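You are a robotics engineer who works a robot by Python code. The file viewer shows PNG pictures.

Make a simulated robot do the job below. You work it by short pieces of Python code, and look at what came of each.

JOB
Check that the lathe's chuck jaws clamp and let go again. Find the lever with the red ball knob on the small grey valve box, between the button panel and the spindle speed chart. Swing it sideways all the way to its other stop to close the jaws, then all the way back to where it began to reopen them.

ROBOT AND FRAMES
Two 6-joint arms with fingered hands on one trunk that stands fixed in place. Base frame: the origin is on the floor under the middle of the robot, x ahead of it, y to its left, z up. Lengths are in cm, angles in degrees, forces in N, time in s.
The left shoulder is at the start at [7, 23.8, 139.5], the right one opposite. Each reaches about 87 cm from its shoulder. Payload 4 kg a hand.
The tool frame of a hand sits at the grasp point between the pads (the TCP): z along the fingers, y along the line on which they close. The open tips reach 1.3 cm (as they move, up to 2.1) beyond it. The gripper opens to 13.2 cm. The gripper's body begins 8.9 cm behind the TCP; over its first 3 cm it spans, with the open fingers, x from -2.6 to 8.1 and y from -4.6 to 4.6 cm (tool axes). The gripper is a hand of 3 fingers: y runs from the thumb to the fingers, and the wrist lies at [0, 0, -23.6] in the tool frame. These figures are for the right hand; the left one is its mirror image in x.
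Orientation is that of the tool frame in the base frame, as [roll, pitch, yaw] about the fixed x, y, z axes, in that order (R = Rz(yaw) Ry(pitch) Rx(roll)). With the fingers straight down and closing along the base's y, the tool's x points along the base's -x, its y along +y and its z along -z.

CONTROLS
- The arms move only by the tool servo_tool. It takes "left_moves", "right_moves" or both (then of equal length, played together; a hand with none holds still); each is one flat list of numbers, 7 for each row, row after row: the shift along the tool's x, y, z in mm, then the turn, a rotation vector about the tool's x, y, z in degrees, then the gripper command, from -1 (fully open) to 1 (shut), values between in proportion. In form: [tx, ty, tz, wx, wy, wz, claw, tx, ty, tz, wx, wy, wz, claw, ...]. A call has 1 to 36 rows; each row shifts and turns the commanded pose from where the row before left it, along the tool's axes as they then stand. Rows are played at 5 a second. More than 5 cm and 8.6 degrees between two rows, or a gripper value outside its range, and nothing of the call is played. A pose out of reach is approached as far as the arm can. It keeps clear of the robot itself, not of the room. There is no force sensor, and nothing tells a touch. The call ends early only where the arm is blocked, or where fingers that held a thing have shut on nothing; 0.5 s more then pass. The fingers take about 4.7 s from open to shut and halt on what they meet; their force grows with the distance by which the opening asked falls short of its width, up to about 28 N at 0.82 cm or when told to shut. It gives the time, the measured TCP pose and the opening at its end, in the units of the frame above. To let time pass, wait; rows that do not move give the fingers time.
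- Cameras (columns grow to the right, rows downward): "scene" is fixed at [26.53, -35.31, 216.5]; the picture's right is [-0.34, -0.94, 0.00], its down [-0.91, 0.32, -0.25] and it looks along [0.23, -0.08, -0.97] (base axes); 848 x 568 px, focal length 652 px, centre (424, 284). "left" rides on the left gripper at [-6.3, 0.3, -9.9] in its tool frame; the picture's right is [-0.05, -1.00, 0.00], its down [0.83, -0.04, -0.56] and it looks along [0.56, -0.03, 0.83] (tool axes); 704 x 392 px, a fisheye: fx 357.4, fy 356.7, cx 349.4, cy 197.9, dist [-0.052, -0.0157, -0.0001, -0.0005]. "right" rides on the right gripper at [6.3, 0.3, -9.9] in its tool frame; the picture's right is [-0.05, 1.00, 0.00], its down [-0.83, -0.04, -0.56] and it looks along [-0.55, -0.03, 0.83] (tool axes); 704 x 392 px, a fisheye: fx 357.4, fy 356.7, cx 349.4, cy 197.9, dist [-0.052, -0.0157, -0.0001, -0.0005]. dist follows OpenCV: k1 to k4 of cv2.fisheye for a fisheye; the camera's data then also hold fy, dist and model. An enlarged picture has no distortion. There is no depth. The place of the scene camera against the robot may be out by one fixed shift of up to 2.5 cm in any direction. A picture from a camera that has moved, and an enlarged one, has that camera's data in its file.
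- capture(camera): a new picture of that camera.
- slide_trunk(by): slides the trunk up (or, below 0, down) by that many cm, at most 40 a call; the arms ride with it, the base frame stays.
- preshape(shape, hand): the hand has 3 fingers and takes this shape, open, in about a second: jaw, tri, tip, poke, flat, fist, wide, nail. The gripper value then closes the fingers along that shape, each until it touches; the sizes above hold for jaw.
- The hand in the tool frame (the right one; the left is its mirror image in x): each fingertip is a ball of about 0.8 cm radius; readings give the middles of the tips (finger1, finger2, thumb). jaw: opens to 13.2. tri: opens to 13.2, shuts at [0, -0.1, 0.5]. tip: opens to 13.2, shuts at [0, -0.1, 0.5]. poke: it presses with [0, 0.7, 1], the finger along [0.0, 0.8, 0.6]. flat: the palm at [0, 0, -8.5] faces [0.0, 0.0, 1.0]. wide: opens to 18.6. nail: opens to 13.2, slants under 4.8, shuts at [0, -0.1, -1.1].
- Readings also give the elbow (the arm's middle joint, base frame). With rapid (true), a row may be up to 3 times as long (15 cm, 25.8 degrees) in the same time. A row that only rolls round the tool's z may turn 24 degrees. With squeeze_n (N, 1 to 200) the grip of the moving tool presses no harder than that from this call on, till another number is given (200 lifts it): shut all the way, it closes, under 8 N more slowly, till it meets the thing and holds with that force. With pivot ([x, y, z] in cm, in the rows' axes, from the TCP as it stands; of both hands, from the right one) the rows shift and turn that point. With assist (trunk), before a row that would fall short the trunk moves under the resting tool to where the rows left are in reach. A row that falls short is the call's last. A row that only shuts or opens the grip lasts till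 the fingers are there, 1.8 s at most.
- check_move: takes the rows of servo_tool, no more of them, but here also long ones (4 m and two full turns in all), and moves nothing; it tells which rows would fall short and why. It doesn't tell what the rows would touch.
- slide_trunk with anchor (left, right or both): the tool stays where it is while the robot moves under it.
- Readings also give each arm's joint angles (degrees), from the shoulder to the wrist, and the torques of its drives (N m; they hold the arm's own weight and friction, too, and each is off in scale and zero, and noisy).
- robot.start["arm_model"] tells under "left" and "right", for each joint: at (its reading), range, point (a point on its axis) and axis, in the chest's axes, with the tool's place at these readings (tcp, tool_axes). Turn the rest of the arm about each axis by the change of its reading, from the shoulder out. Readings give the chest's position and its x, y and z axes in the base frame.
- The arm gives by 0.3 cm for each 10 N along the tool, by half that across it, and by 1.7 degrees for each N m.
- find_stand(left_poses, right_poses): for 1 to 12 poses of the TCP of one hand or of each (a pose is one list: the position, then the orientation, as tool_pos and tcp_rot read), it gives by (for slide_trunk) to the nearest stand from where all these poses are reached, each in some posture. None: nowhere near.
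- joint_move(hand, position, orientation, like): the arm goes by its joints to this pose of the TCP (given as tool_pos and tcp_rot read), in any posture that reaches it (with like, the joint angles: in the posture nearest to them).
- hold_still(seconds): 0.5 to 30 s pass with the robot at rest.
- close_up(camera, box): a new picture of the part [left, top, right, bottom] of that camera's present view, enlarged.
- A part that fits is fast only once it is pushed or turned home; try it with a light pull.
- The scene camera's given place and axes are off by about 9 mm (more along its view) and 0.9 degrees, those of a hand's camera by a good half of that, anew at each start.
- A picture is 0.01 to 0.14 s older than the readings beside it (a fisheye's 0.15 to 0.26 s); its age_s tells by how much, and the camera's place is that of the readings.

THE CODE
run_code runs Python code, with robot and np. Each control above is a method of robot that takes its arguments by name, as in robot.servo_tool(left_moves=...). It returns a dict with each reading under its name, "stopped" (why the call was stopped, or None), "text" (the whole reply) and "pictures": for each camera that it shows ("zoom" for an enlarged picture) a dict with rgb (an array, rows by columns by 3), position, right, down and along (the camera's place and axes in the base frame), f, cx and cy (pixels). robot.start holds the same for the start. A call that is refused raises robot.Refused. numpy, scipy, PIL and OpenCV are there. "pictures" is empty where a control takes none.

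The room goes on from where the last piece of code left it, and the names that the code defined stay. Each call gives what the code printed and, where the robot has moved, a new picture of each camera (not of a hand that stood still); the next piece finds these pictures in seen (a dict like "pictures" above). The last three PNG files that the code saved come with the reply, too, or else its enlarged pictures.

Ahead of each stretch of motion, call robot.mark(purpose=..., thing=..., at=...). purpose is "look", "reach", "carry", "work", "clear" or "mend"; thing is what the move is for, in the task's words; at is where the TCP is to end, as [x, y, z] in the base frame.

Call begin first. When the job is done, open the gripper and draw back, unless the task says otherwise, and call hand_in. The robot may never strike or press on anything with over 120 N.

Request:
begin()

```text
The code runs in /workdir/runs/start0.
t: 0.0
left_tool_pos: [62.34, -1.08, 136.95]
left_tcp_rot: [180.0, -0.2, -180.0]
left_gripper_width: 13.21
left_shape: jaw
left_fingertips: [[-1.15, 7.45, 0.47], [1.21, 7.46, 0.44], [0.02, -7.57, 0.36]]
left_joint angles: [105.0, -22.7, 0.0, 11.4, 6.4, -115.3, 114.7]
left_joint torques: [18.71, 1.51, 1.18, 3.15, 0.2, -0.02, -0.29]
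left_elbow: [34.83, 11.4, 149.89]
right_tool_pos: [26.26, -81.24, 136.88]
right_tcp_rot: [-179.9, 0.0, 179.9]
right_gripper_width: 13.18
right_shape: jaw
right_fingertips: [[1.22, 7.4, 0.49], [-1.21, 7.41, 0.5], [-0.06, -7.46, 0.46]]
right_joint angles: [-22.8, 115.3, 0.0, 16.5, -59.9, 105.3, 25.8]
right_joint torques: [6.01, 16.66, -1.86, -1.33, -0.02, -0.06, 0.07]
right_elbow: [15.04, -52.67, 151.1]
trunk travel left (down, up): [-84.0, 10.0]
chest position: [0.31, -0.45, 139.42]
chest axes: [[1.0, -0.0002, -0.0026], [0.0002, 1.0, 0.0022], [0.0026, -0.0022, 1.0]]
at 0 s; pictures: scene, right, left
```

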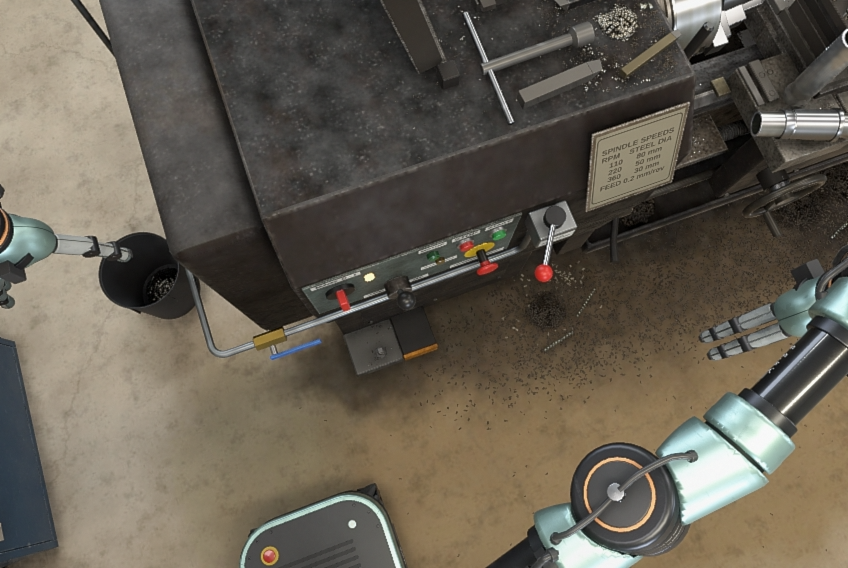

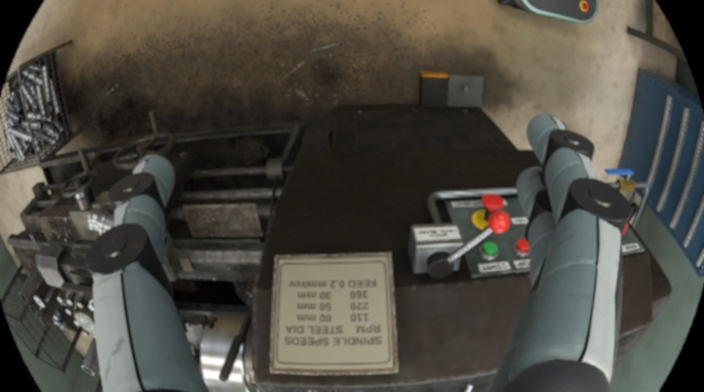

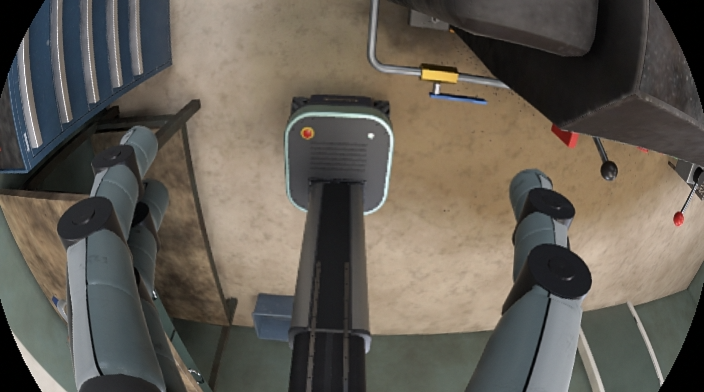

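```python
from PIL import Image
import pprint
for k,v in robot.start.items():
    if k not in('pictures','text'): print(k, v)
for k,p in robot.start['pictures'].items():
    print(k,{a:b for a,b in p.items() if a!='rgb'})
zs=robot.close_up(camera='scene',box=[490,180,630,300])
zr=robot.close_up(camera='right',box=[400,180,540,300])
zl=robot.close_up(camera='left',box=[624,140,704,240])
for z in (zs,zr,zl):
    print(z['text'])
    print({a:b for a,b in z['pictures']['zoom'].items() if a!='rgb'})
```

```text
stopped None
t 0.0
left_tool_pos [62.34, -1.08, 136.95]
left_tcp_rot [180.0, -0.2, -180.0]
left_gripper_width 13.21
left_shape jaw
left_fingertips [[-1.15, 7.45, 0.47], [1.21, 7.46, 0.44], [0.02, -7.57, 0.36]]
left_joint angles [105.0, -22.7, 0.0, 11.4, 6.4, -115.3, 114.7]
left_joint torques [18.71, 1.51, 1.18, 3.15, 0.2, -0.02, -0.29]
left_elbow [34.83, 11.4, 149.89]
right_tool_pos [26.26, -81.24, 136.88]
right_tcp_rot [-179.9, 0.0, 179.9]
right_gripper_width 13.18
right_shape jaw
right_fingertips [[1.22, 7.4, 0.49], [-1.21, 7.41, 0.5], [-0.06, -7.46, 0.46]]
right_joint angles [-22.8, 115.3, 0.0, 16.5, -59.9, 105.3, 25.8]
right_joint torques [6.01, 16.66, -1.86, -1.33, -0.02, -0.06, 0.07]
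right_elbow [15.04, -52.67, 151.1]
trunk travel left (down, up) [-84.0, 10.0]
chest position [0.31, -0.45, 139.42]
chest axes [[1.0, -0.0002, -0.0026], [0.0002, 1.0, 0.0022], [0.0026, -0.0022, 1.0]]
arm_model {'left': {'at': [105.05, -22.66, 0.0, 11.42, 6.39, -115.31, 114.67], 'range': [[-66.0, 170.0], [-23.0, 147.0], [0.0, 0.0], [2.0, 144.0], [-164.0, 164.0], [-115.0, 115.0], [-172.0, 172.0]], 'point': [[6.64, 17.1, 0.02], [6.64, 24.08, 0.01], [15.21, 20.38, 2.34], [34.4, 11.75, 10.68], [43.99, 7.72, 12.32], [61.6, -0.37, 21.52], [61.6, -0.38, 16.02]], 'axis': [[0.0, -1.0, 0.0022], [-0.2621, 0.0022, 0.965], [0.0, 0.0, 0.0], [-0.3719, -0.923, -0.0989], [-0.821, 0.3767, -0.4291], [-0.4177, -0.9086, 0.0015], [-0.001, 0.0022, 1.0]], 'slides': [False, False, False, False, False, False, False], 'tcp': [61.62, -0.42, -2.11], 'tool_axes': [[-1.0, 0.0003, -0.001], [0.0003, 1.0, -0.0022], [0.001, -0.0022, -1.0]]}, 'right': {'at': [-22.79, 115.28, 0.0, 16.51, -59.86, 105.27, 25.85], 'range': [[-66.0, 170.0], [-23.0, 147.0], [0.0, 0.0], [2.0, 144.0], [-164.0, 164.0], [-115.0, 115.0], [-172.0, 172.0]], 'point': [[6.64, -16.47, 0.1], [6.64, -23.45, 0.11], [8.22, -32.14, 3.92], [14.67, -52.41, 11.66], [16.41, -61.92, 15.83], [25.41, -80.51, 21.63], [25.44, -80.54, 16.13]], 'axis': [[0.0, -1.0, 0.0022], [-0.9229, 0.0009, 0.385], [0.0, 0.0, 0.0], [0.3481, 0.4289, 0.8336], [0.4199, -0.8663, 0.2704], [0.8996, 0.4367, 0.002], [0.005, -0.0057, -1.0]], 'slides': [False, False, False, False, False, False, False], 'tcp': [25.53, -80.64, -2.0], 'tool_axes': [[-1.0, -0.0008, -0.0049], [-0.0008, 1.0, -0.0057], [0.005, -0.0057, -1.0]]}}
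scene {'position': array([ 26.53, -35.31, 216.5 ]), 'right': array([-0.3352, -0.9421,  0.    ]), 'down': array([-0.9127,  0.3247, -0.2481]), 'along': array([ 0.2338, -0.0832, -0.9687]), 'f': 652.1, 'cx': 424.0, 'cy': 284.0, 'age_s': 0.13}
right {'position': array([ 19.93, -80.99, 146.75]), 'right': array([ 5.100e-02,  9.987e-01, -9.000e-04]), 'down': array([ 0.83  , -0.0418,  0.5561]), 'along': array([ 0.5553, -0.0291, -0.8311]), 'f': 357.4, 'cx': 349.4, 'cy': 197.9, 'fy': 356.7, 'dist': array([-0.052 , -0.0157, -0.0001, -0.0005]), 'model': 'fisheye', 'age_s': 0.217}
left {'position': array([ 68.62,  -0.63, 146.78]), 'right': array([ 0.0496, -0.9988, -0.0039]), 'down': array([-0.8287, -0.0434,  0.558 ]), 'along': array([-0.5575, -0.0244, -0.8299]), 'f': 357.4, 'cx': 349.4, 'cy': 197.9, 'fy': 356.7, 'dist': array([-0.052 , -0.0157, -0.0001, -0.0005]), 'model': 'fisheye', 'age_s': 0.193}
4.73 times; it has an f, cx and cy of its own
{'position': array([ 26.53, -35.31, 216.5 ]), 'right': array([-0.3352, -0.9421,  0.    ]), 'down': array([-0.9127,  0.3247, -0.2481]), 'along': array([ 0.2338, -0.0832, -0.9687]), 'f': 3086.4, 'cx': -219.7, 'cy': 492.3, 'age_s': 0.13}
4.06 times; it has an f, cx and cy of its own
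{'position': array([ 19.93, -80.99, 146.75]), 'right': array([ 5.100e-02,  9.987e-01, -9.000e-04]), 'down': array([ 0.83  , -0.0418,  0.5561]), 'along': array([ 0.5553, -0.0291, -0.8311]), 'f': 1452.3, 'cx': -207.7, 'cy': 148.4, 'age_s': 0.217}
2.15 times; it has an f, cx and cy of its own
{'position': array([ 68.62,  -0.63, 146.78]), 'right': array([ 0.0496, -0.9988, -0.0039]), 'down': array([-0.8287, -0.0434,  0.558 ]), 'along': array([-0.5575, -0.0244, -0.8299]), 'f': 767.5, 'cx': -790.9, 'cy': 386.7, 'age_s': 0.193}
at 0 s; pictures: 002_zoom.png, 003_zoom.png, 004_zoom.png
```

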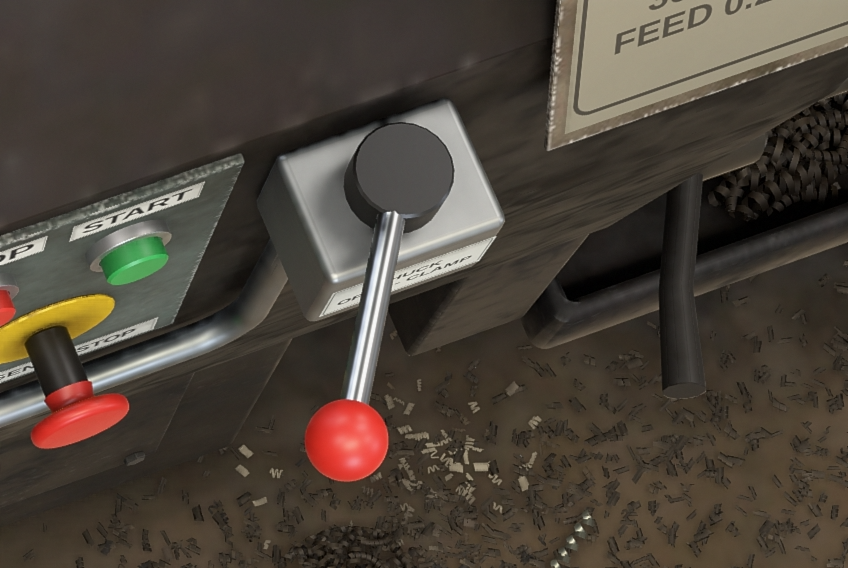

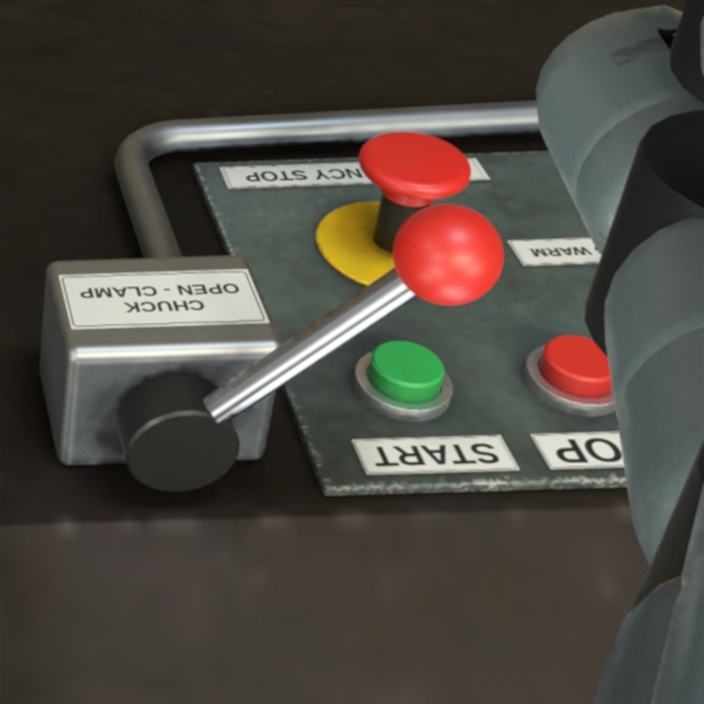

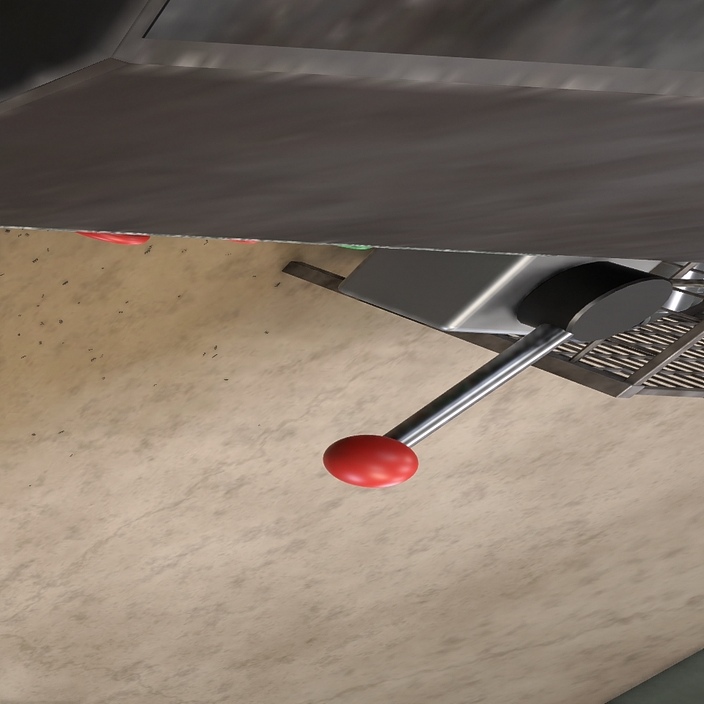

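```python
import cv2
from scipy.spatial.transform import Rotation as Rot
np.set_printoptions(precision=2,suppress=True)
def ray(p,u,v):
    if p.get('model')=='fisheye':
        K=np.array([[p['f'],0,p['cx']],[0,p['fy'],p['cy']],[0,0,1.]])
        x,y=cv2.fisheye.undistortPoints(np.array([[[u,v]]],float),K,np.array(p['dist'],float))[0,0]
    else:
        x,y=(u-p['cx'])/p['f'],(v-p['cy'])/p['f']
    d=x*np.array(p['right'])+y*np.array(p['down'])+np.array(p['along'])
    return np.array(p['position'],float),d/np.linalg.norm(d)
def tri(*rs):
    A=np.zeros((3,3));b=np.zeros(3)
    for o,d in rs:
        M=np.eye(3)-np.outer(d,d);A+=M;b+=M@o
    X=np.linalg.solve(A,b)
    return X,[round(float(np.linalg.norm(np.cross(X-o,d))),2) for o,d in rs]
def atz(r,z):
    o,d=r;return o+d*(z-o[2])/d[2]
S=zs['pictures']['zoom'];R_=zr['pictures']['zoom'];L_=zl['pictures']['zoom']
print('ball',tri(ray(S,346.5,440),ray(R_,448.5,255),ray(L_,370,461)))
print('ball SR',tri(ray(S,346.5,440),ray(R_,448.5,255)))
print('ball RL',tri(ray(R_,448.5,255),ray(L_,370,461)))
print('hub top',tri(ray(S,405,171),ray(R_,182,451),ray(L_,619,310)))
print('hub top SR',tri(ray(S,405,171),ray(R_,182,451)))
print('rod root',tri(ray(S,391,214),ray(R_,213,409),ray(L_,560,330)))
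print('box FL top',tri(ray(S,334,281),ray(R_,277,346),ray(L_,446,329)))
print('box FR top',tri(ray(S,503,222),ray(R_,68,352)))
print('box BR top',tri(ray(S,449,101),ray(R_,60,462)))
print('box BL top',tri(ray(S,281,157),ray(R_,265,458)))
print('estop',tri(ray(S,81,422),ray(R_,415,163)))
print('start',tri(ray(S,136,266),ray(R_,408,364)))
c1=robot.close_up(camera='scene',box=[640,0,790,100])
c2=robot.close_up(camera='right',box=[170,290,272,392])
```

```text
ball (array([ 46.04, -63.4 , 114.63]), [0.57, 0.5, 0.46])
ball SR (array([ 46.68, -63.32, 113.51]), [0.12, 0.12])
ball RL (array([ 45.63, -63.97, 114.72]), [0.17, 0.17])
hub top (array([ 54.74, -69.62, 113.31]), [0.71, 0.59, 0.47])
hub top SR (array([ 55.66, -69.65, 112.02]), [0.29, 0.29])
rod root (array([ 53.42, -68.66, 112.91]), [0.77, 0.61, 0.53])
box FL top (array([ 52.32, -66.3 , 111.15]), [0.7, 0.59, 0.49])
box FR top (array([ 53.34, -73.13, 109.46]), [0.32, 0.32])
box BR top (array([ 58.37, -73.11, 109.63]), [0.4, 0.4])
box BL top (array([ 58.16, -66.13, 110.14]), [0.22, 0.22])
estop (array([ 53.82, -57.72,  98.7 ]), [0.17, 0.17])
start (array([ 56.89, -60.29, 106.99]), [0.21, 0.21])
at 0 s; pictures: 005_zoom.png, 006_zoom.png
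```

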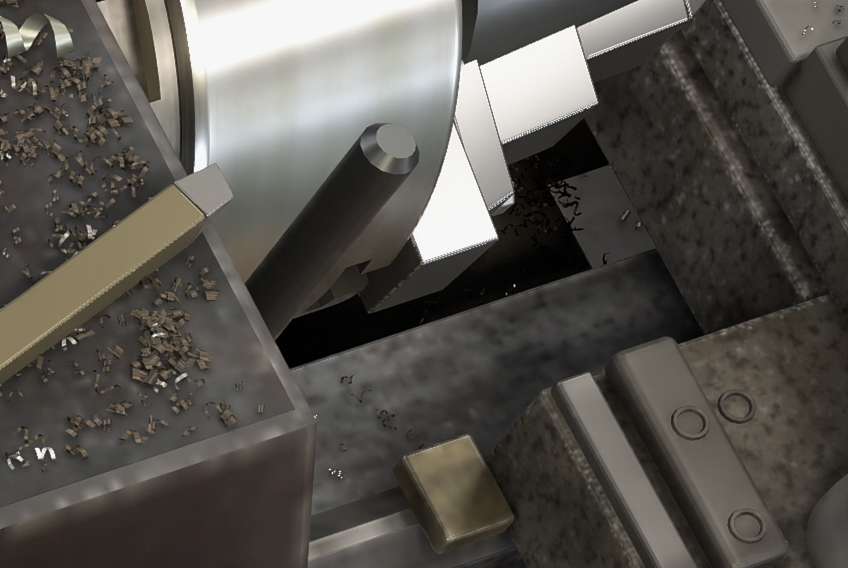

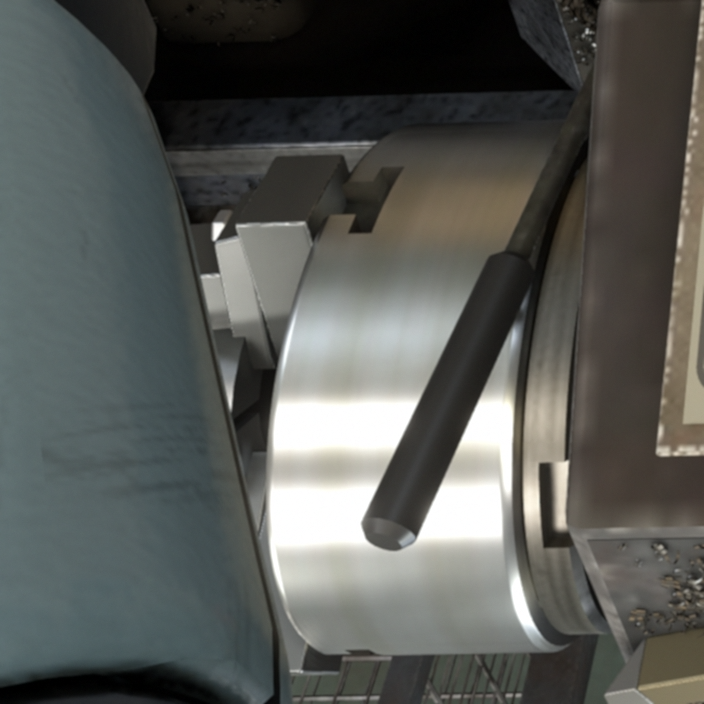

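```python
P0=robot.start['pictures']
for n,a,b in [('chart TL',(593,134),(398,373)),('chart TR',(690,102),(270,372)),('chart BL',(586,212),(394,252)),('chart BR',(673,181),(274,254))]:
    print(n,tri(ray(P0['scene'],*a),ray(P0['right'],*b)))
def Rm(rpy): return Rot.from_euler('xyz',rpy,degrees=True).as_matrix()
def Rz(a): return Rot.from_euler('z',a,degrees=True).as_matrix()
def rpy(R): return Rot.from_matrix(R).as_euler('xyz',degrees=True)
def rows(p,R,poses):
    out=[]
    for q,Q,g in poses:
        out+=list(R.T@(q-p)*10)+list(Rot.from_matrix(R.T@Q).as_rotvec(degrees=True))+[g]
        p,R=q,Q
    return [float(x) for x in out]
ball=np.array([45.9,-63.7,114.5]);hub=np.array([54.8,-69.95,113.2])
a0=np.degrees(np.arctan2(*(ball-hub)[[1,0]]));print(a0,np.linalg.norm((ball-hub)[:2]))
def gripR(a,tr=10,tt=14):
    r=np.array([np.cos(np.radians(a)),np.sin(np.radians(a)),0]);t=np.cross([0,0,1],r)
    z=-(np.array([0,0,1])+np.tan(np.radians(tr))*r-np.tan(np.radians(tt))*t);z/=np.linalg.norm(z)
    y=np.cross(z,r);y/=np.linalg.norm(y);x=np.cross(y,z)
    return np.c_[x,y,z]
p0=np.array(robot.start['right_tool_pos']);R0=Rm(robot.start['right_tcp_rot'])
for tr,tt in [(0,0),(5,10),(5,14),(10,14)]:
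    G=gripR(a0,tr,tt)
    ps=[(ball-7*G[:,2],G,0),(ball,G,0)]+[(hub+Rz(d)@(ball-hub),Rz(d)@G,0) for d in range(10,100,10)]
    r=robot.check_move(right_moves=rows(p0,R0,ps))
    print(tr,tt,rpy(G),[round(float(np.linalg.norm(q-23.6*Q[:,2]-[7,-23.8,139.5])),1) for q,Q,g in ps]);print(r['text'])
```

```text
chart TL (array([ 62.86, -76.43, 124.27]), [0.43, 0.43])
chart TR (array([ 62.88, -93.48, 123.94]), [0.62, 0.62])
chart BL (array([ 55.6 , -76.15, 108.01]), [0.17, 0.17])
chart BR (array([ 56.21, -94.15, 106.77]), [0.45, 0.45])
144.92165854168567 10.875316087360403
0 0 [-180.      0.    144.92] [56.0, 55.7, 56.3, 57.2, 58.4, 59.9, 61.6, 63.4, 65.2, 67.1, 69.0]
right hand would fall short: row 9, 10, 11 (row 9: joint 1 at its end (1 is at the shoulder); short by 1.8 cm and 9.0 degrees; no clear posture reaches the last pose from here; it does with the tool turned by [-17.0, -25.0, 0.0] degrees about the base axes; with assist the robot looks for a place from which the rows are in reach)
right fingertips at the last pose, as now bent (base frame): [[41.6, -75.3, 114.1], [43.0, -73.3, 114.1], [54.5, -82.8, 114.2]]
5 10 [-169.96    4.85  145.78] [52.6, 53.1, 52.9, 53.3, 54.1, 55.4, 57.0, 59.0, 61.1, 63.5, 65.8]
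right hand would fall short: row 11 (row 11: joint 1 at its end (1 is at the shoulder); short by 1.8 cm and 9.0 degrees; no clear posture reaches the last pose from here; it does with the tool turned by [-29.0, -6.0, -6.0] degrees about the base axes; with assist the robot looks for a place from which the rows are in reach)
right fingertips at the last pose, as now bent (base frame): [[41.8, -75.3, 112.7], [43.2, -73.4, 112.9], [54.5, -82.8, 115.5]]
5 14 [-165.95    4.71  146.1 ] [52.5, 53.0, 52.5, 52.5, 53.0, 54.1, 55.6, 57.4, 59.6, 61.9, 64.3]
right hand would fall short: row 11 (row 11: joint 1 at its end (1 is at the shoulder); short by 0.6 cm and 3.0 degrees; another posture of the arm reaches the last pose; with assist the robot looks for a place from which the rows are in reach)
right fingertips at the last pose, as now bent (base frame): [[41.9, -75.4, 112.2], [43.3, -73.4, 112.4], [54.4, -82.7, 116.0]]
10 14 [-165.8     9.42  147.29] [49.9, 51.1, 50.6, 50.8, 51.6, 53.0, 54.9, 57.1, 59.7, 62.4, 65.1]
right hand would fall short: row 1, 2, 3, 4, 5, 6, 7, 8, 9, 11 (row 1: joint 5 at its end (1 is at the shoulder); short by 22.4 cm and 27.0 degrees; no clear posture reaches the last pose from here; it does with the tool turned by [-14.0, -3.0, -4.0] degrees about the base axes; with assist the robot looks for a place from which the rows are in reach)
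right fingertips at the last pose, as now bent (base frame): [[42.0, -75.4, 112.1], [43.3, -73.4, 112.5], [54.4, -82.7, 116.0]]
at 0 s; pictures: scene
```

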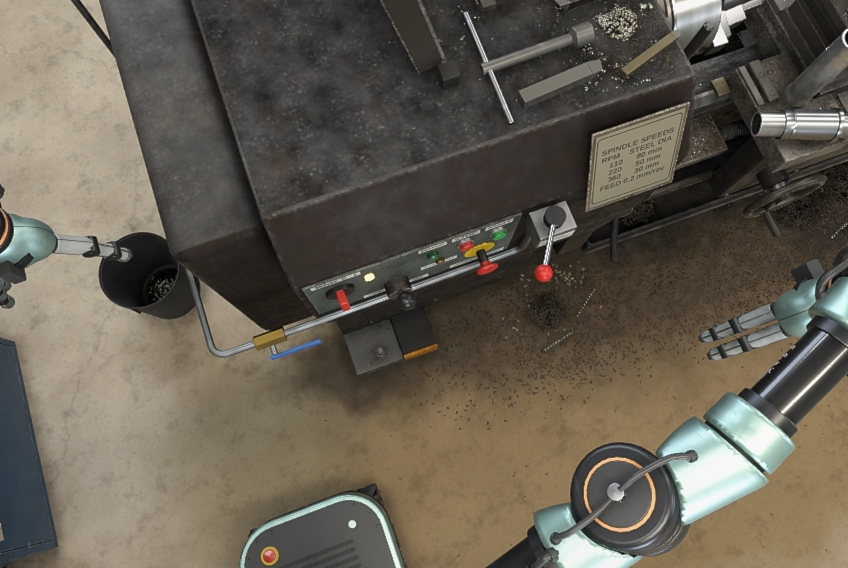

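```python
from scipy.optimize import least_squares
AM=robot.start['arm_model']['right']
CP=np.array(robot.start['chest position']);CA=np.array(robot.start['chest axes']).T
def fk(q,allp=False):
    R=np.eye(3);t=np.zeros(3);pts=[];axs=[]
    for i in range(7):
        a=np.array(AM['axis'][i],float);p=np.array(AM['point'][i],float)
        pts.append(CP+CA@(R@p+t));axs.append(CA@R@a)
        if np.linalg.norm(a)<.5: continue
        Ri=Rot.from_rotvec(a/np.linalg.norm(a)*np.radians(q[i]-AM['at'][i])).as_matrix()
        t=R@(p-Ri@p)+t;R=R@Ri
    P=CP+CA@(R@np.array(AM['tcp'])+t);Q=CA@R@np.array(AM['tool_axes']).T
    return (P,Q,pts,axs) if allp else (P,Q)
q0=np.array(AM['at']);print(fk(q0))
idx=[0,1,3,4,5,6]
def ik(p,R,q):
    def f(x):
        qq=np.zeros(7);qq[idx]=x;P,Q=fk(qq)
        return np.r_[P-p,20*Rot.from_matrix(R.T@Q).as_rotvec()]
    s=least_squares(f,q[idx],method='lm');qq=np.zeros(7);qq[idx]=s.x
    return qq,np.linalg.norm(s.fun)
def interp(p,R,q,Q,s):
    return p+(q-p)*s,R@Rot.from_rotvec(s*Rot.from_matrix(R.T@Q).as_rotvec()).as_matrix()
np.set_printoptions(precision=1,suppress=True,linewidth=160)
for tr,tt in [(5,14)]:
    G=gripR(a0,tr,tt);q=q0.copy()
    ps=[interp(p0,R0,ball-7*G[:,2],G,s) for s in np.linspace(0,1,21)[1:]]+[(ball,G)]+[(hub+Rz(d)@(ball-hub),Rz(d)@G) for d in range(5,90,5)]
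    for p,R in ps:
        q,e=ik(p,R,q);print(p,q,round(e,2),fk(q,True)[2][3])
```

```text
(array([ 25.82, -81.09, 137.18]), array([[-1., -0.,  0.],
       [-0.,  1., -0.],
       [-0., -0., -1.]]))
[ 27.3 -80.3 136.1] [-10.3 112.8   0.   30.4 -69.5 103.1  36.7] 0.0 [ 12.1 -53.4 151.2]
[ 28.3 -79.3 135.3] [ -1.9 110.2   0.   39.3 -76.4 103.1  44.8] 0.0 [ 10.3 -54.  150.4]
[ 29.3 -78.4 134.5] [  3.8 107.8   0.   45.9 -81.5 103.5  51.4] 0.0 [  9.3 -54.4 149.4]
[ 30.3 -77.4 133.8] [  8.2 105.4   0.   51.2 -85.7 104.1  57.3] 0.0 [  8.7 -54.8 148.3]
[ 31.3 -76.4 133. ] [ 11.6 103.1   0.   55.7 -89.2 104.9  62.7] 0.0 [  8.4 -55.1 147.2]
[ 32.3 -75.5 132.2] [ 14.2 100.9   0.   59.6 -92.2 105.5  67.7] 0.0 [  8.4 -55.4 146.1]
[ 33.3 -74.5 131.4] [ 15.9  98.9   0.   63.1 -94.5 106.   72.5] 0.0 [  8.5 -55.6 145.1]
[ 34.3 -73.5 130.6] [ 16.4  97.6   0.   66.1 -95.9 105.9  77.1] 0.0 [  8.6 -55.7 144.4]
[ 35.3 -72.6 129.9] [ 15.3  97.2   0.   68.8 -95.8 104.9  81.6] 0.0 [  8.8 -55.7 144.1]
[ 36.3 -71.6 129.1] [ 12.5  98.    0.   71.2 -94.1 102.7  86.2] 0.0 [  8.9 -55.6 144.5]
[ 37.3 -70.6 128.3] [  8.6  99.8   0.   73.3 -91.4  99.7  90.6] 0.0 [  9.1 -55.5 145.3]
[ 38.3 -69.7 127.5] [  4.1 102.1   0.   75.  -88.3  96.1  94.9] 0.0 [  9.4 -55.2 146.4]
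[ 39.3 -68.7 126.7] [ -0.5 104.8   0.   76.6 -85.2  92.3  98.9] 0.0 [ 10.  -54.9 147.7]
[ 40.3 -67.8 126. ] [ -5.  107.8   0.   77.9 -82.1  88.6 102.8] 0.0 [ 10.8 -54.4 148.9]
[ 41.4 -66.8 125.2] [ -9.5 110.8   0.   78.9 -79.1  84.9 106.4] 0.0 [ 11.8 -53.9 150.2]
[ 42.4 -65.8 124.4] [-13.8 113.9   0.   79.7 -76.2  81.3 109.9] 0.0 [ 12.9 -53.2 151.4]
[ 43.4 -64.9 123.6] [-17.9 117.1   0.   80.2 -73.4  78.  113.2] 0.0 [ 14.3 -52.4 152.5]
[ 44.4 -63.9 122.8] [-21.8 120.3   0.   80.5 -70.6  74.9 116.3] 0.0 [ 15.7 -51.6 153.4]
[ 45.4 -62.9 122. ] [-25.6 123.5   0.   80.6 -67.9  72.1 119.2] 0.0 [ 17.3 -50.6 154.2]
[ 46.4 -62.  121.3] [-29.2 126.7   0.   80.4 -65.3  69.5 122. ] 0.0 [ 18.9 -49.6 154.8]
[ 45.9 -63.7 114.5] [-37.9 124.4   0.   78.7 -66.3  61.4 122. ] 0.0 [ 20.4 -50.4 151.9]
[ 45.4 -64.5 114.5] [-35.3 121.4   0.   79.7 -70.   61.7 117.6] 0.0 [ 19.  -51.3 151.4]
[ 44.9 -65.3 114.5] [-32.8 118.4   0.   80.4 -73.5  62.1 112.8] 0.0 [ 17.7 -52.1 150.7]
[ 44.6 -66.2 114.5] [-30.3 115.4   0.   80.6 -76.6  62.7 107.5] 0.0 [ 16.5 -52.9 149.8]
[ 44.3 -67.1 114.5] [-27.9 112.5   0.   80.4 -79.3  63.3 101.7] 0.0 [ 15.3 -53.5 148.9]
[ 44.1 -68.  114.5] [-25.8 109.9   0.   79.8 -81.4  63.9  95.5] 0.0 [ 14.4 -54.  148. ]
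[ 44.  -69.  114.5] [-23.9 107.7   0.   78.7 -82.8  64.1  88.8] 0.0 [ 13.6 -54.4 147.1]
[ 43.9 -69.9 114.5] [-22.7 106.    0.   77.2 -83.3  64.   81.8] 0.0 [ 13.1 -54.7 146.5]
[ 44.  -70.9 114.5] [-22.4 105.1   0.   75.3 -82.5  63.2  74.4] 0.0 [ 12.9 -54.8 146.1]
[ 44.1 -71.8 114.5] [-23.2 105.1   0.   72.9 -80.3  61.8  66.7] 0.0 [ 13.  -54.9 146. ]
[ 44.3 -72.8 114.5] [-25.1 105.9   0.   70.1 -76.4  59.9  58.4] 0.0 [ 13.4 -54.7 146.2]
[ 44.6 -73.7 114.5] [-28.2 107.4   0.   66.8 -71.   57.7  49.5] 0.0 [ 14.1 -54.5 146.5]
[ 44.9 -74.5 114.5] [-32.1 109.3   0.   63.  -64.1  55.8  39.9] 0.0 [ 15.1 -54.2 146.8]
[ 45.4 -75.4 114.5] [-36.9 111.4   0.   58.6 -55.9  54.3  29.5] 0.0 [ 16.4 -53.7 147. ]
[ 45.9 -76.2 114.5] [-42.4 113.7   0.   53.5 -46.5  53.8  18.6] 0.0 [ 17.8 -53.3 147. ]
[ 46.5 -76.9 114.5] [-48.8 116.1   0.   47.4 -36.2  54.5   7.4] 0.0 [ 19.5 -52.7 146.5]
[ 47.1 -77.6 114.5] [-56.5 118.5   0.   39.9 -25.   56.8  -3.8] 0.0 [ 21.4 -52.1 145.4]
[ 47.8 -78.3 114.5] [-66.6 121.1   0.   29.5 -12.3  61.5 -14.5] 0.0 [ 23.3 -51.4 143.3]
at 0 s; pictures: none, as the robot has not moved
```

```python
TR,TT=2,14
G=gripR(a0,TR,TT)
pre=ball-7*G[:,2]
ctrl=np.array([42,-70,133.])
N=12
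ss=[(1-np.cos(np.pi*i/N))/2*0.6+0.4*i/N for i in range(1,N+1)]
def gval(w): return 1-2*w/13.2
app=[((1-s)**2*p0+2*s*(1-s)*ctrl+s*s*pre,interp(p0,R0,pre,G,s)[1],-1+(gval(6.5)+1)*(i+1)/N) for i,s in enumerate(ss)]
q=q0.copy()
for p,R,g in app+[(ball,G,0)]+[(hub+Rz(d)@(ball-hub),Rz(d)@G,0) for d in range(10,90,10)]:
    q,e=ik(p,R,q);print(p,q,round(e,2),fk(q,True)[2][5])
rw=rows(p0,R0,app);print(np.array(rw).reshape(-1,7))
print(robot.check_move(right_moves=rw)['text'])
```

```text
[ 27.6 -80.3 136.5] [-15.2 114.4   0.   26.8 -65.3 103.2  34.7] 0.0 [ 27.7 -80.  160.2]
[ 29.5 -78.9 136. ] [ -8.1 113.1   0.   37.1 -70.5 102.   44.6] 0.0 [ 29.6 -78.2 159.6]
[ 31.8 -77.1 135.1] [ -4.8 112.3   0.   45.5 -72.9 100.5  54.6] 0.0 [ 32.  -76.  158.7]
[ 34.3 -75.1 134.1] [ -4.6 112.3   0.   52.6 -73.2  98.1  64.5] 0.0 [ 34.7 -73.5 157.6]
[ 36.8 -73.  132.7] [ -6.8 113.3   0.   58.6 -72.   94.7  74.3] 0.0 [ 37.5 -70.8 156.2]
[ 39.2 -70.9 131. ] [-10.7 115.4   0.   63.4 -69.8  90.6  83.4] 0.0 [ 40.2 -68.  154.5]
[ 41.4 -68.8 129.2] [-15.3 118.    0.   67.3 -67.4  86.1  91.8] 0.0 [ 42.6 -65.4 152.6]
[ 43.1 -66.9 127.3] [-20.1 120.9   0.   70.2 -65.   81.8  99.4] 0.0 [ 44.7 -63.  150.6]
[ 44.5 -65.2 125.4] [-24.6 123.7   0.   72.3 -62.9  78.  105.8] 0.0 [ 46.4 -60.9 148.6]
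[ 45.6 -63.9 123.7] [-28.4 126.2   0.   73.8 -61.2  74.8 111.1] 0.0 [ 47.8 -59.2 146.8]
[ 46.3 -62.9 122.3] [-31.3 128.1   0.   74.8 -60.   72.4 115.1] 0.0 [ 48.7 -57.9 145.3]
[ 46.7 -62.2 121.3] [-33.4 129.5   0.   75.4 -59.1  70.8 117.9] 0.0 [ 49.3 -57.  144.2]
[ 45.9 -63.7 114.5] [-41.2 126.7   0.   74.8 -60.3  62.9 118.2] 0.0 [ 48.5 -58.6 137.4]
[ 44.9 -65.3 114.5] [-36.8 121.7   0.   76.7 -67.1  62.8 109.4] 0.0 [ 46.6 -59.8 137.4]
[ 44.3 -67.1 114.5] [-32.9 116.8   0.   77.1 -72.6  63.   99.1] 0.0 [ 45.  -61.4 137.4]
[ 44.  -69.  114.5] [-30.  112.9   0.   75.8 -75.9  62.9  87.1] 0.0 [ 43.7 -63.2 137.4]
[ 44.  -70.9 114.5] [-28.9 110.5   0.   73.  -76.   61.7  73.6] 0.0 [ 42.7 -65.3 137.4]
[ 44.3 -72.8 114.5] [-30.7 110.4   0.   68.4 -71.6  59.1  58.3] 0.0 [ 42.  -67.4 137.4]
[ 44.9 -74.5 114.5] [-35.8 112.3   0.   62.1 -62.2  56.   40.9] 0.0 [ 41.8 -69.7 137.4]
[ 45.9 -76.2 114.5] [-44.1 115.5   0.   53.5 -47.9  54.1  21.1] 0.0 [ 42.  -72.  137.4]
[ 47.1 -77.6 114.5] [-55.8 119.4   0.   41.5 -29.4  56.   -0.1] 0.0 [ 42.5 -74.2 137.4]
[[-13.5   9.8   3.5   0.6   0.1   1.5  -0.9]
 [-18.5  14.5   5.4   0.9   0.2   2.2  -0.8]
 [-21.7  19.1   7.5   1.1   0.2   2.8  -0.7]
 [-22.7  23.2   9.7   1.3   0.2   3.3  -0.7]
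 [-21.4  26.3  11.8   1.5   0.3   3.7  -0.6]
 [-18.4  28.1  13.6   1.6   0.3   3.8  -0.5]
 [-14.2  28.2  14.8   1.6   0.3   3.8  -0.4]
 [ -9.6  26.7  15.3   1.5   0.3   3.7  -0.3]
 [ -5.5  23.8  14.9   1.3   0.2   3.3  -0.2]
 [ -2.4  19.8  13.5   1.1   0.2   2.8  -0.2]
 [ -0.4  15.1  11.1   0.9   0.2   2.2  -0.1]
 [  0.5  10.2   7.9   0.6   0.1   1.5   0. ]]
every row is in reach
right fingertips at the last pose, as now bent (base frame): [[49.5, -55.4, 119.1], [51.5, -56.8, 119.1], [42.2, -67.9, 122.8]]
at 0 s; pictures: scene
```

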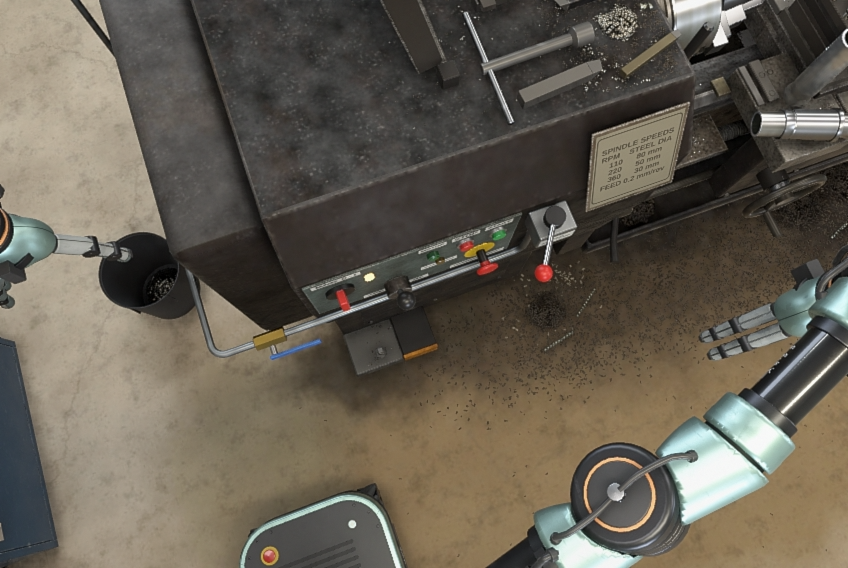

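```python
robot.mark(purpose='reach',thing='red ball knob of the chuck lever',at=[float(x) for x in ball])
r1=robot.servo_tool(right_moves=rw)
print(r1['text'])
cp,cR=app[-1][0],app[-1][1]
```

```text
t: 3.7
left_tool_pos: [62.35, -1.09, 136.94]
left_tcp_rot: [179.9, -0.3, -180.0]
left_gripper_width: 13.21
left_shape: jaw
left_fingertips: [[-1.15, 7.45, 0.47], [1.21, 7.46, 0.44], [0.02, -7.57, 0.36]]
left_joint angles: [105.3, -22.8, 0.0, 10.8, 6.5, -115.0, 114.7]
left_joint torques: [18.52, 1.24, 1.47, 2.91, 0.32, -0.04, -0.16]
left_elbow: [34.76, 11.4, 150.03]
right_tool_pos: [46.48, -61.86, 121.45]
right_tcp_rot: [-166.2, 2.0, 145.6]
right_gripper_width: 6.45
right_shape: jaw
right_fingertips: [[1.17, 3.99, 0.53], [-1.17, 3.98, 0.52], [-0.07, -4.09, 0.5]]
right_joint angles: [-30.1, 127.7, 0.0, 78.5, -62.1, 71.6, 119.9]
right_joint torques: [11.96, 11.6, -2.14, -2.19, -0.14, -0.01, 0.13]
right_elbow: [19.21, -49.04, 155.27]
right joints allow a turn about the tool's z of: [50.0, -290.0]
trunk travel left (down, up): [-84.0, 10.0]
chest position: [0.36, -0.4, 139.46]
chest axes: [[1.0, 0.0, -0.0029], [0.0, 1.0, 0.0018], [0.0029, -0.0018, 1.0]]
at 4 s; pictures: scene, right
```

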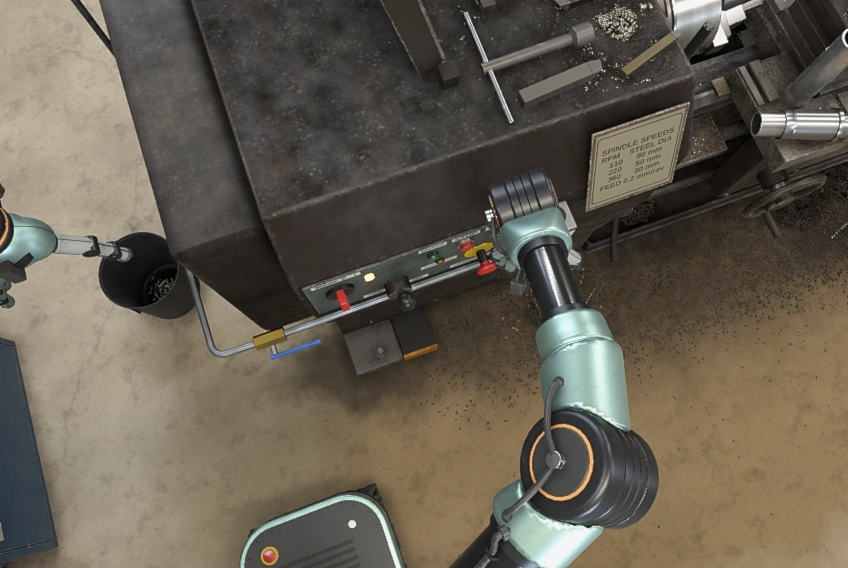

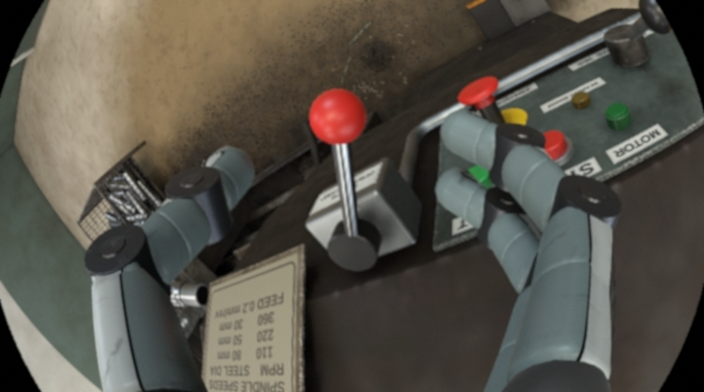

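```python
H1=seen['right']
z1=robot.close_up(camera='right',box=[250,75,460,285]);Z1=z1['pictures']['zoom']
print({a:b for a,b in Z1.items() if a!='rgb'})
```

```text
{'position': array([ 42.5, -56.1, 130.6]), 'right': array([ 0.6,  0.8, -0.2]), 'down': array([ 0.7, -0.4,  0.6]), 'along': array([ 0.4, -0.5, -0.8]), 'f': 1100.4, 'cx': 331.7, 'cy': 416.0, 'age_s': 0.238}
at 4 s; pictures: 016_zoom.png
```

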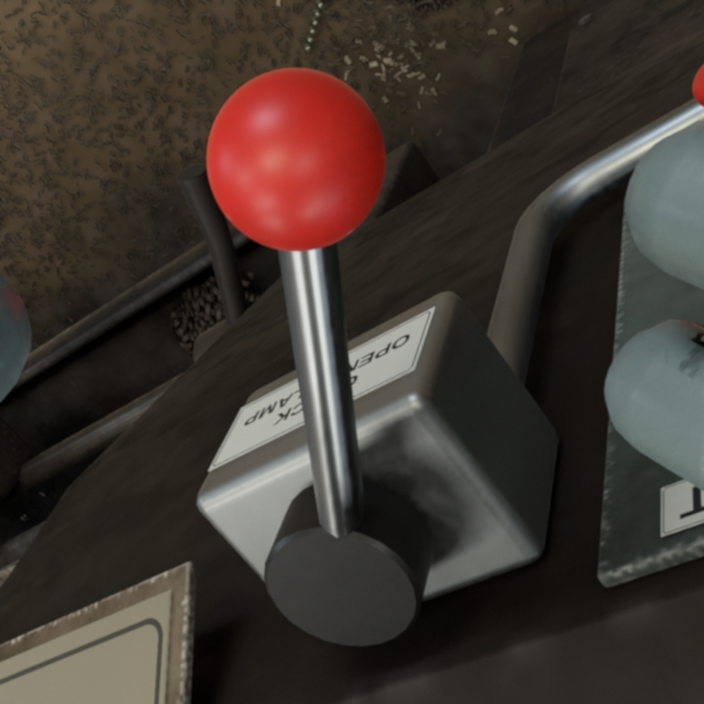

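```python
np.set_printoptions(precision=2,suppress=True,linewidth=160)
def proj(p,X):
    d=np.array(X)-p['position'];return np.array([p['cx']+p['f']*(d@p['right'])/(d@p['along']),p['cy']+p['f']*(d@p['down'])/(d@p['along'])])
def fitball(p,u,v,rad,keep=lambda x,y:True):
    im=p['rgb'].astype(float)
    m=((im[...,0]-np.maximum(im[...,1],im[...,2]))>60).astype(np.uint8)
    cs,_=cv2.findContours(m,cv2.RETR_EXTERNAL,cv2.CHAIN_APPROX_NONE)
    pts=np.vstack([c[:,0] for c in cs]);pts=np.array([q for q in pts if abs(np.hypot(q[0]-u,q[1]-v)-rad)<0.12*rad and keep(*q)])
    D=np.array([ray(p,*q)[1] for q in pts])
    def f(x): return np.arccos(D@ray(p,x[0],x[1])[1])-x[2]
    s=least_squares(f,[u,v,rad/p['f']],loss='soft_l1',f_scale=0.5/p['f'],x_scale=[1,1,1/p['f']],gtol=1e-14)
    return s.x[0],s.x[1],s.x[2]+0.3/p['f']
bS=fitball(S,346.5,440,41);bR=fitball(R_,448.5,255,52,lambda x,y:y>225 or x>450);b1=fitball(Z1,296,159,90)
print(bS,bR,b1)
X,e=tri(ray(R_,*bR[:2]),ray(Z1,*b1[:2]));print('ball',X,e,[np.linalg.norm(X-p['position'])*np.sin(b[2]) for p,b in((S,bS),(R_,bR),(Z1,b1))])
print('hub',tri(ray(R_,182,451),ray(Z1,342,585)))
obs={'ball':[('s',S,bS[:2]),('r',R_,bR[:2]),('l',L_,(369,461)),('r',Z1,b1[:2])],
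'hub':[('s',S,(405,171)),('r',R_,(182,451)),('l',L_,(619,310)),('r',Z1,(342,584))],
'labTL':[('s',S,(335,290)),('r',R_,(270,323)),('r',Z1,(414,371))],
'labTR':[('s',S,(497,236)),('r',R_,(71,330)),('r',Z1,(208,471))],
'labBL':[('s',S,(320,316)),('r',R_,(248,268)),('r',Z1,(435,306))],
'labBR':[('s',S,(479,262)),('r',R_,(59,275)),('r',Z1,(244,405))],
'panel':[('s',S,(243,155)),('r',R_,(325,496)),('r',Z1,(602,587))],
'chartBL':[('s',S,(549,149)),('r',Z1,(191,562))]}
sizes=[('s',S,bS[2]),('r',R_,bR[2]),('r',Z1,b1[2])]
def bundle(obs,sizes):
    names=list(obs);X0=[tri(*[ray(p,*uv) for c,p,uv in obs[n]])[0] for n in names]
    ci={'s':0,'r':1,'l':2}
    def cam(x,c,p):
        e=x[6*ci[c]:6*ci[c]+6];A=np.c_[p['right'],p['down'],p['along']]
        B=A@Rot.from_rotvec(e[3:],degrees=True).as_matrix()
        return dict(p,position=p['position']+A@e[:3],right=B[:,0],down=B[:,1],along=B[:,2])
    def f(x):
        r=list(x[:18]/np.array([1.3]*3+[.6]*3+([.35]*3+[.35]*3)*2))
        for i,n in enumerate(names):
            X=x[19+3*i:22+3*i]
            for c,p,uv in obs[n]:
                pc=cam(x,c,p);d=np.linalg.norm(X-pc['position'])
                r+=list((proj(pc,X)-uv)/p['f']*d/(0.06 if c!='l' else .3))
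        for c,p,a in sizes:
            r.append((np.linalg.norm(x[19:22]-cam(x,c,p)['position'])*np.sin(a)-x[18])/0.012)
        return np.array(r)
    s=least_squares(f,np.r_[np.zeros(18),1.4,np.ravel(X0)])
    sd=np.sqrt(np.diag(np.linalg.inv(s.jac.T@s.jac)))
    print('cost',s.cost,'cams',s.x[:18].reshape(3,6),'rad',s.x[18])
    for i,n in enumerate(names): print(n,s.x[19+3*i:22+3*i],sd[19+3*i:22+3*i])
    return {n:s.x[19+3*i:22+3*i] for i,n in enumerate(names)},(lambda c,p:cam(s.x,c,p)),s.x[18]
PT,camfix,brad=bundle(obs,sizes)
d=PT['ball']-PT['hub'];print(np.degrees(np.arctan2(d[1],d[0])),np.hypot(*d[:2]),d)
print(PT['labTL']-PT['labTR'],PT['labBL']-PT['labBR'],PT['labTL']-PT['labBL'])
```

```text
(np.float64(346.3481334604438), np.float64(440.0384536419907), np.float64(0.013159066025386431)) (np.float64(447.1086905788818), np.float64(254.29345227621405), np.float64(0.03177180721653176)) (np.float64(294.9787846972985), np.float64(161.0992993230793), np.float64(0.0786839272543044))
ball [ 45.49 -64.07 114.85] [0.19, 0.19] [np.float64(1.4123361709518745), np.float64(1.4053790001842659), np.float64(1.4087527377989204)]
hub (array([ 54.24, -70.27, 113.43]), [0.17, 0.17])
cost 4.90631868462042 cams [[ 0.28  0.19 -0.43 -0.17  0.34  0.27]
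 [ 0.32  0.01 -0.08  0.3   0.14 -0.31]
 [ 0.03  0.02  0.06 -0.1  -0.09 -0.04]] rad 1.4135936980918322
ball [ 45.45 -63.64 114.69] [0.22 0.24 0.31]
hub [ 54.18 -69.78 113.32] [0.2  0.23 0.31]
labTL [ 51.56 -66.57 110.37] [0.21 0.23 0.32]
labTR [ 51.53 -72.99 110.33] [0.2  0.22 0.31]
labBL [ 51.52 -66.53 107.5 ] [0.21 0.24 0.33]
labBR [ 51.51 -72.95 107.44] [0.21 0.22 0.32]
panel [ 56.8  -64.71 113.01] [0.21 0.23 0.33]
chartBL [ 54.18 -76.42 109.47] [0.21 0.26 0.36]
144.8910887371755 10.66201187647457 [-8.72  6.13  1.36]
[0.03 6.42 0.04] [0.01 6.42 0.06] [ 0.04 -0.04  2.86]
at 4 s; pictures: none, as the robot has not moved
```

```python
ball=PT['ball'];hub=PT['hub'];a0=np.degrees(np.arctan2(d[1],d[0]))
def pose(r): return np.array(r['right_tool_pos']),Rm(r['right_tcp_rot'])
p1,R1=pose(r1);print(cp-p1,rpy(cR),'ball in tool',R1.T@(ball-p1))
G=gripR(a0,TR,TT)
gp=ball+0.3*G[:,2]+0.05*G[:,1]
dn=[(*interp(p1,R1,gp,G,s),gval(w)) for s,w in zip([.15,.38,.62,.82,.95,1],[6.1,5.7,5.3,4.9,4.5,4.1])]
robot.mark(purpose='reach',thing='red ball knob of the chuck lever',at=[float(x) for x in gp])
r2=robot.servo_tool(right_moves=rows(p1,R1,dn))
def show(r):
    print('t',r['t'],r['stopped']);[print(k,v) for k,v in r.items() if k.startswith('right_')]
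show(r2);p2,R2=pose(r2);print(gp,'ball in tool',R2.T@(ball-p2))
```

```text
[ 0.2  -0.32 -0.16] [-165.99    1.88  145.39] ball in tool [ 0.08 -0.38  7.06]
t 5.4 None
right_tool_pos [45.49, -63.67, 114.24]
right_tcp_rot [-166.0, 1.9, 145.5]
right_gripper_width 3.84
right_shape jaw
right_fingertips [[1.21, 2.81, 0.5], [-1.17, 2.84, 0.46], [-0.04, -2.6, 0.39]]
right_joint angles [-38.2, 124.2, 0.0, 77.6, -64.3, 63.8, 120.1]
right_joint torques [12.39, 10.38, -1.98, -2.08, -0.29, 0.06, 0.09]
right_elbow [20.37, -50.31, 151.79]
[ 45.45 -63.67 114.38] ball in tool [ 0.03 -0.11 -0.44]
at 5 s; pictures: scene, right
```

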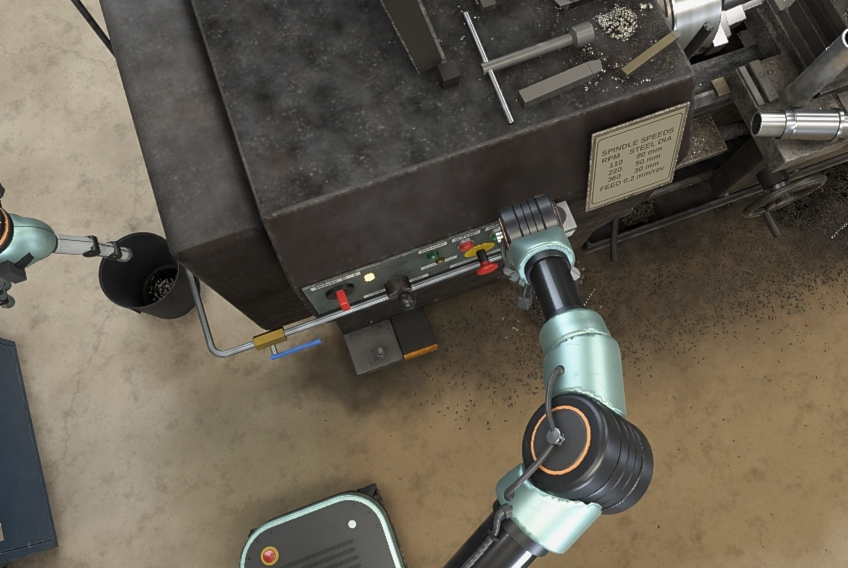

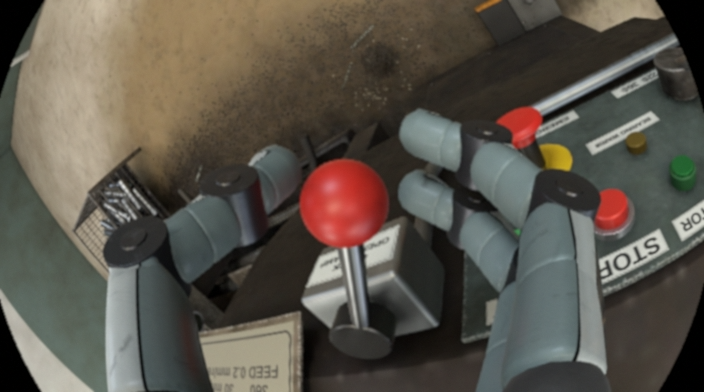

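```python
z2=robot.close_up(camera='right',box=[210,90,490,370]);Z2=z2['pictures']['zoom']
Zc=camfix('r',Z2);im=Z2['rgb'].copy()
def circ(im,p,X,r,c):
    u=proj(p,X);cv2.circle(im,tuple(int(round(a)) for a in u),int(p['f']*r/((X-p['position'])@p['along'])),c,1);return u
for t in r2['right_fingertips']: circ(im,Zc,p2+R2@t,.8,(255,255,0))
u=circ(im,Zc,ball,brad,(0,255,0))
for n in PT: print(n,circ(im,Zc,PT[n],.08,(0,255,255)))
Image.fromarray(im).save('o.png')
b2=fitball(Z2,*u,Z2['f']*brad/np.linalg.norm(ball-Zc['position']));o,dd=ray(Zc,*b2[:2]);X=o+dd*brad/np.sin(b2[2]);print(b2,X,R2.T@(X-p2))
```

```text
ball [325.78 267.73]
hub [367.39 585.74]
labTL [434.34 392.32]
labTR [249.7  456.14]
labBL [450.7  316.93]
labBR [281.76 385.27]
panel [611.2  603.75]
chartBL [237.4  513.03]
(np.float64(336.6832956747805), np.float64(273.6471745232819), np.float64(0.12287262756385)) [ 45.66 -63.61 114.61] [-0.12  0.05 -0.39]
at 5 s; pictures: o.png
```

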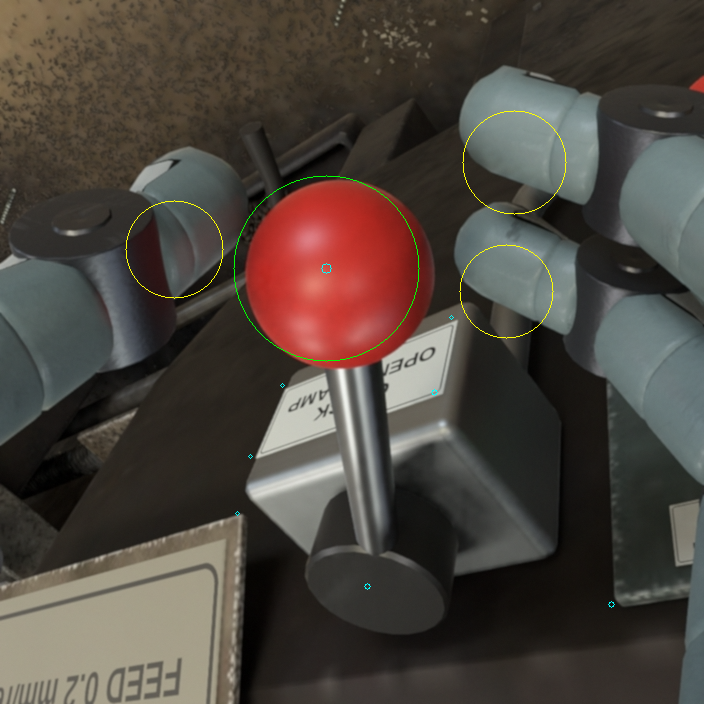

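```python
chuck0=robot.close_up(camera='scene',box=[660,0,800,94])['pictures']['zoom']
robot.mark(purpose='reach',thing='red ball knob of the chuck lever',at=[45.6,-63.6,114.6])
r3=robot.servo_tool(right_moves=[-1,0.5,-3.5,0,0,0,gval(3.3), 0,0,0,0,0,0,1],squeeze_n=15)
show(r3);p3,R3=pose(r3)
z3=robot.close_up(camera='right',box=[210,90,490,370]);Z3=z3['pictures']['zoom']
```

```text
t 7.7 None
right_tool_pos [45.5, -63.69, 114.55]
right_tcp_rot [-166.1, 1.9, 145.5]
right_gripper_width 1.46
right_shape jaw
right_fingertips [[1.19, 0.5, 0.38], [-1.23, 1.39, 0.41], [0.04, -1.76, 0.32]]
right_joint angles [-38.0, 124.5, 0.0, 77.4, -64.0, 64.1, 119.9]
right_joint torques [12.83, 12.28, -2.15, -2.81, -0.1, -0.4, 0.08]
right_elbow [20.18, -50.09, 151.77]
at 8 s; pictures: scene, right, 020_zoom.png, 022_zoom.png
```

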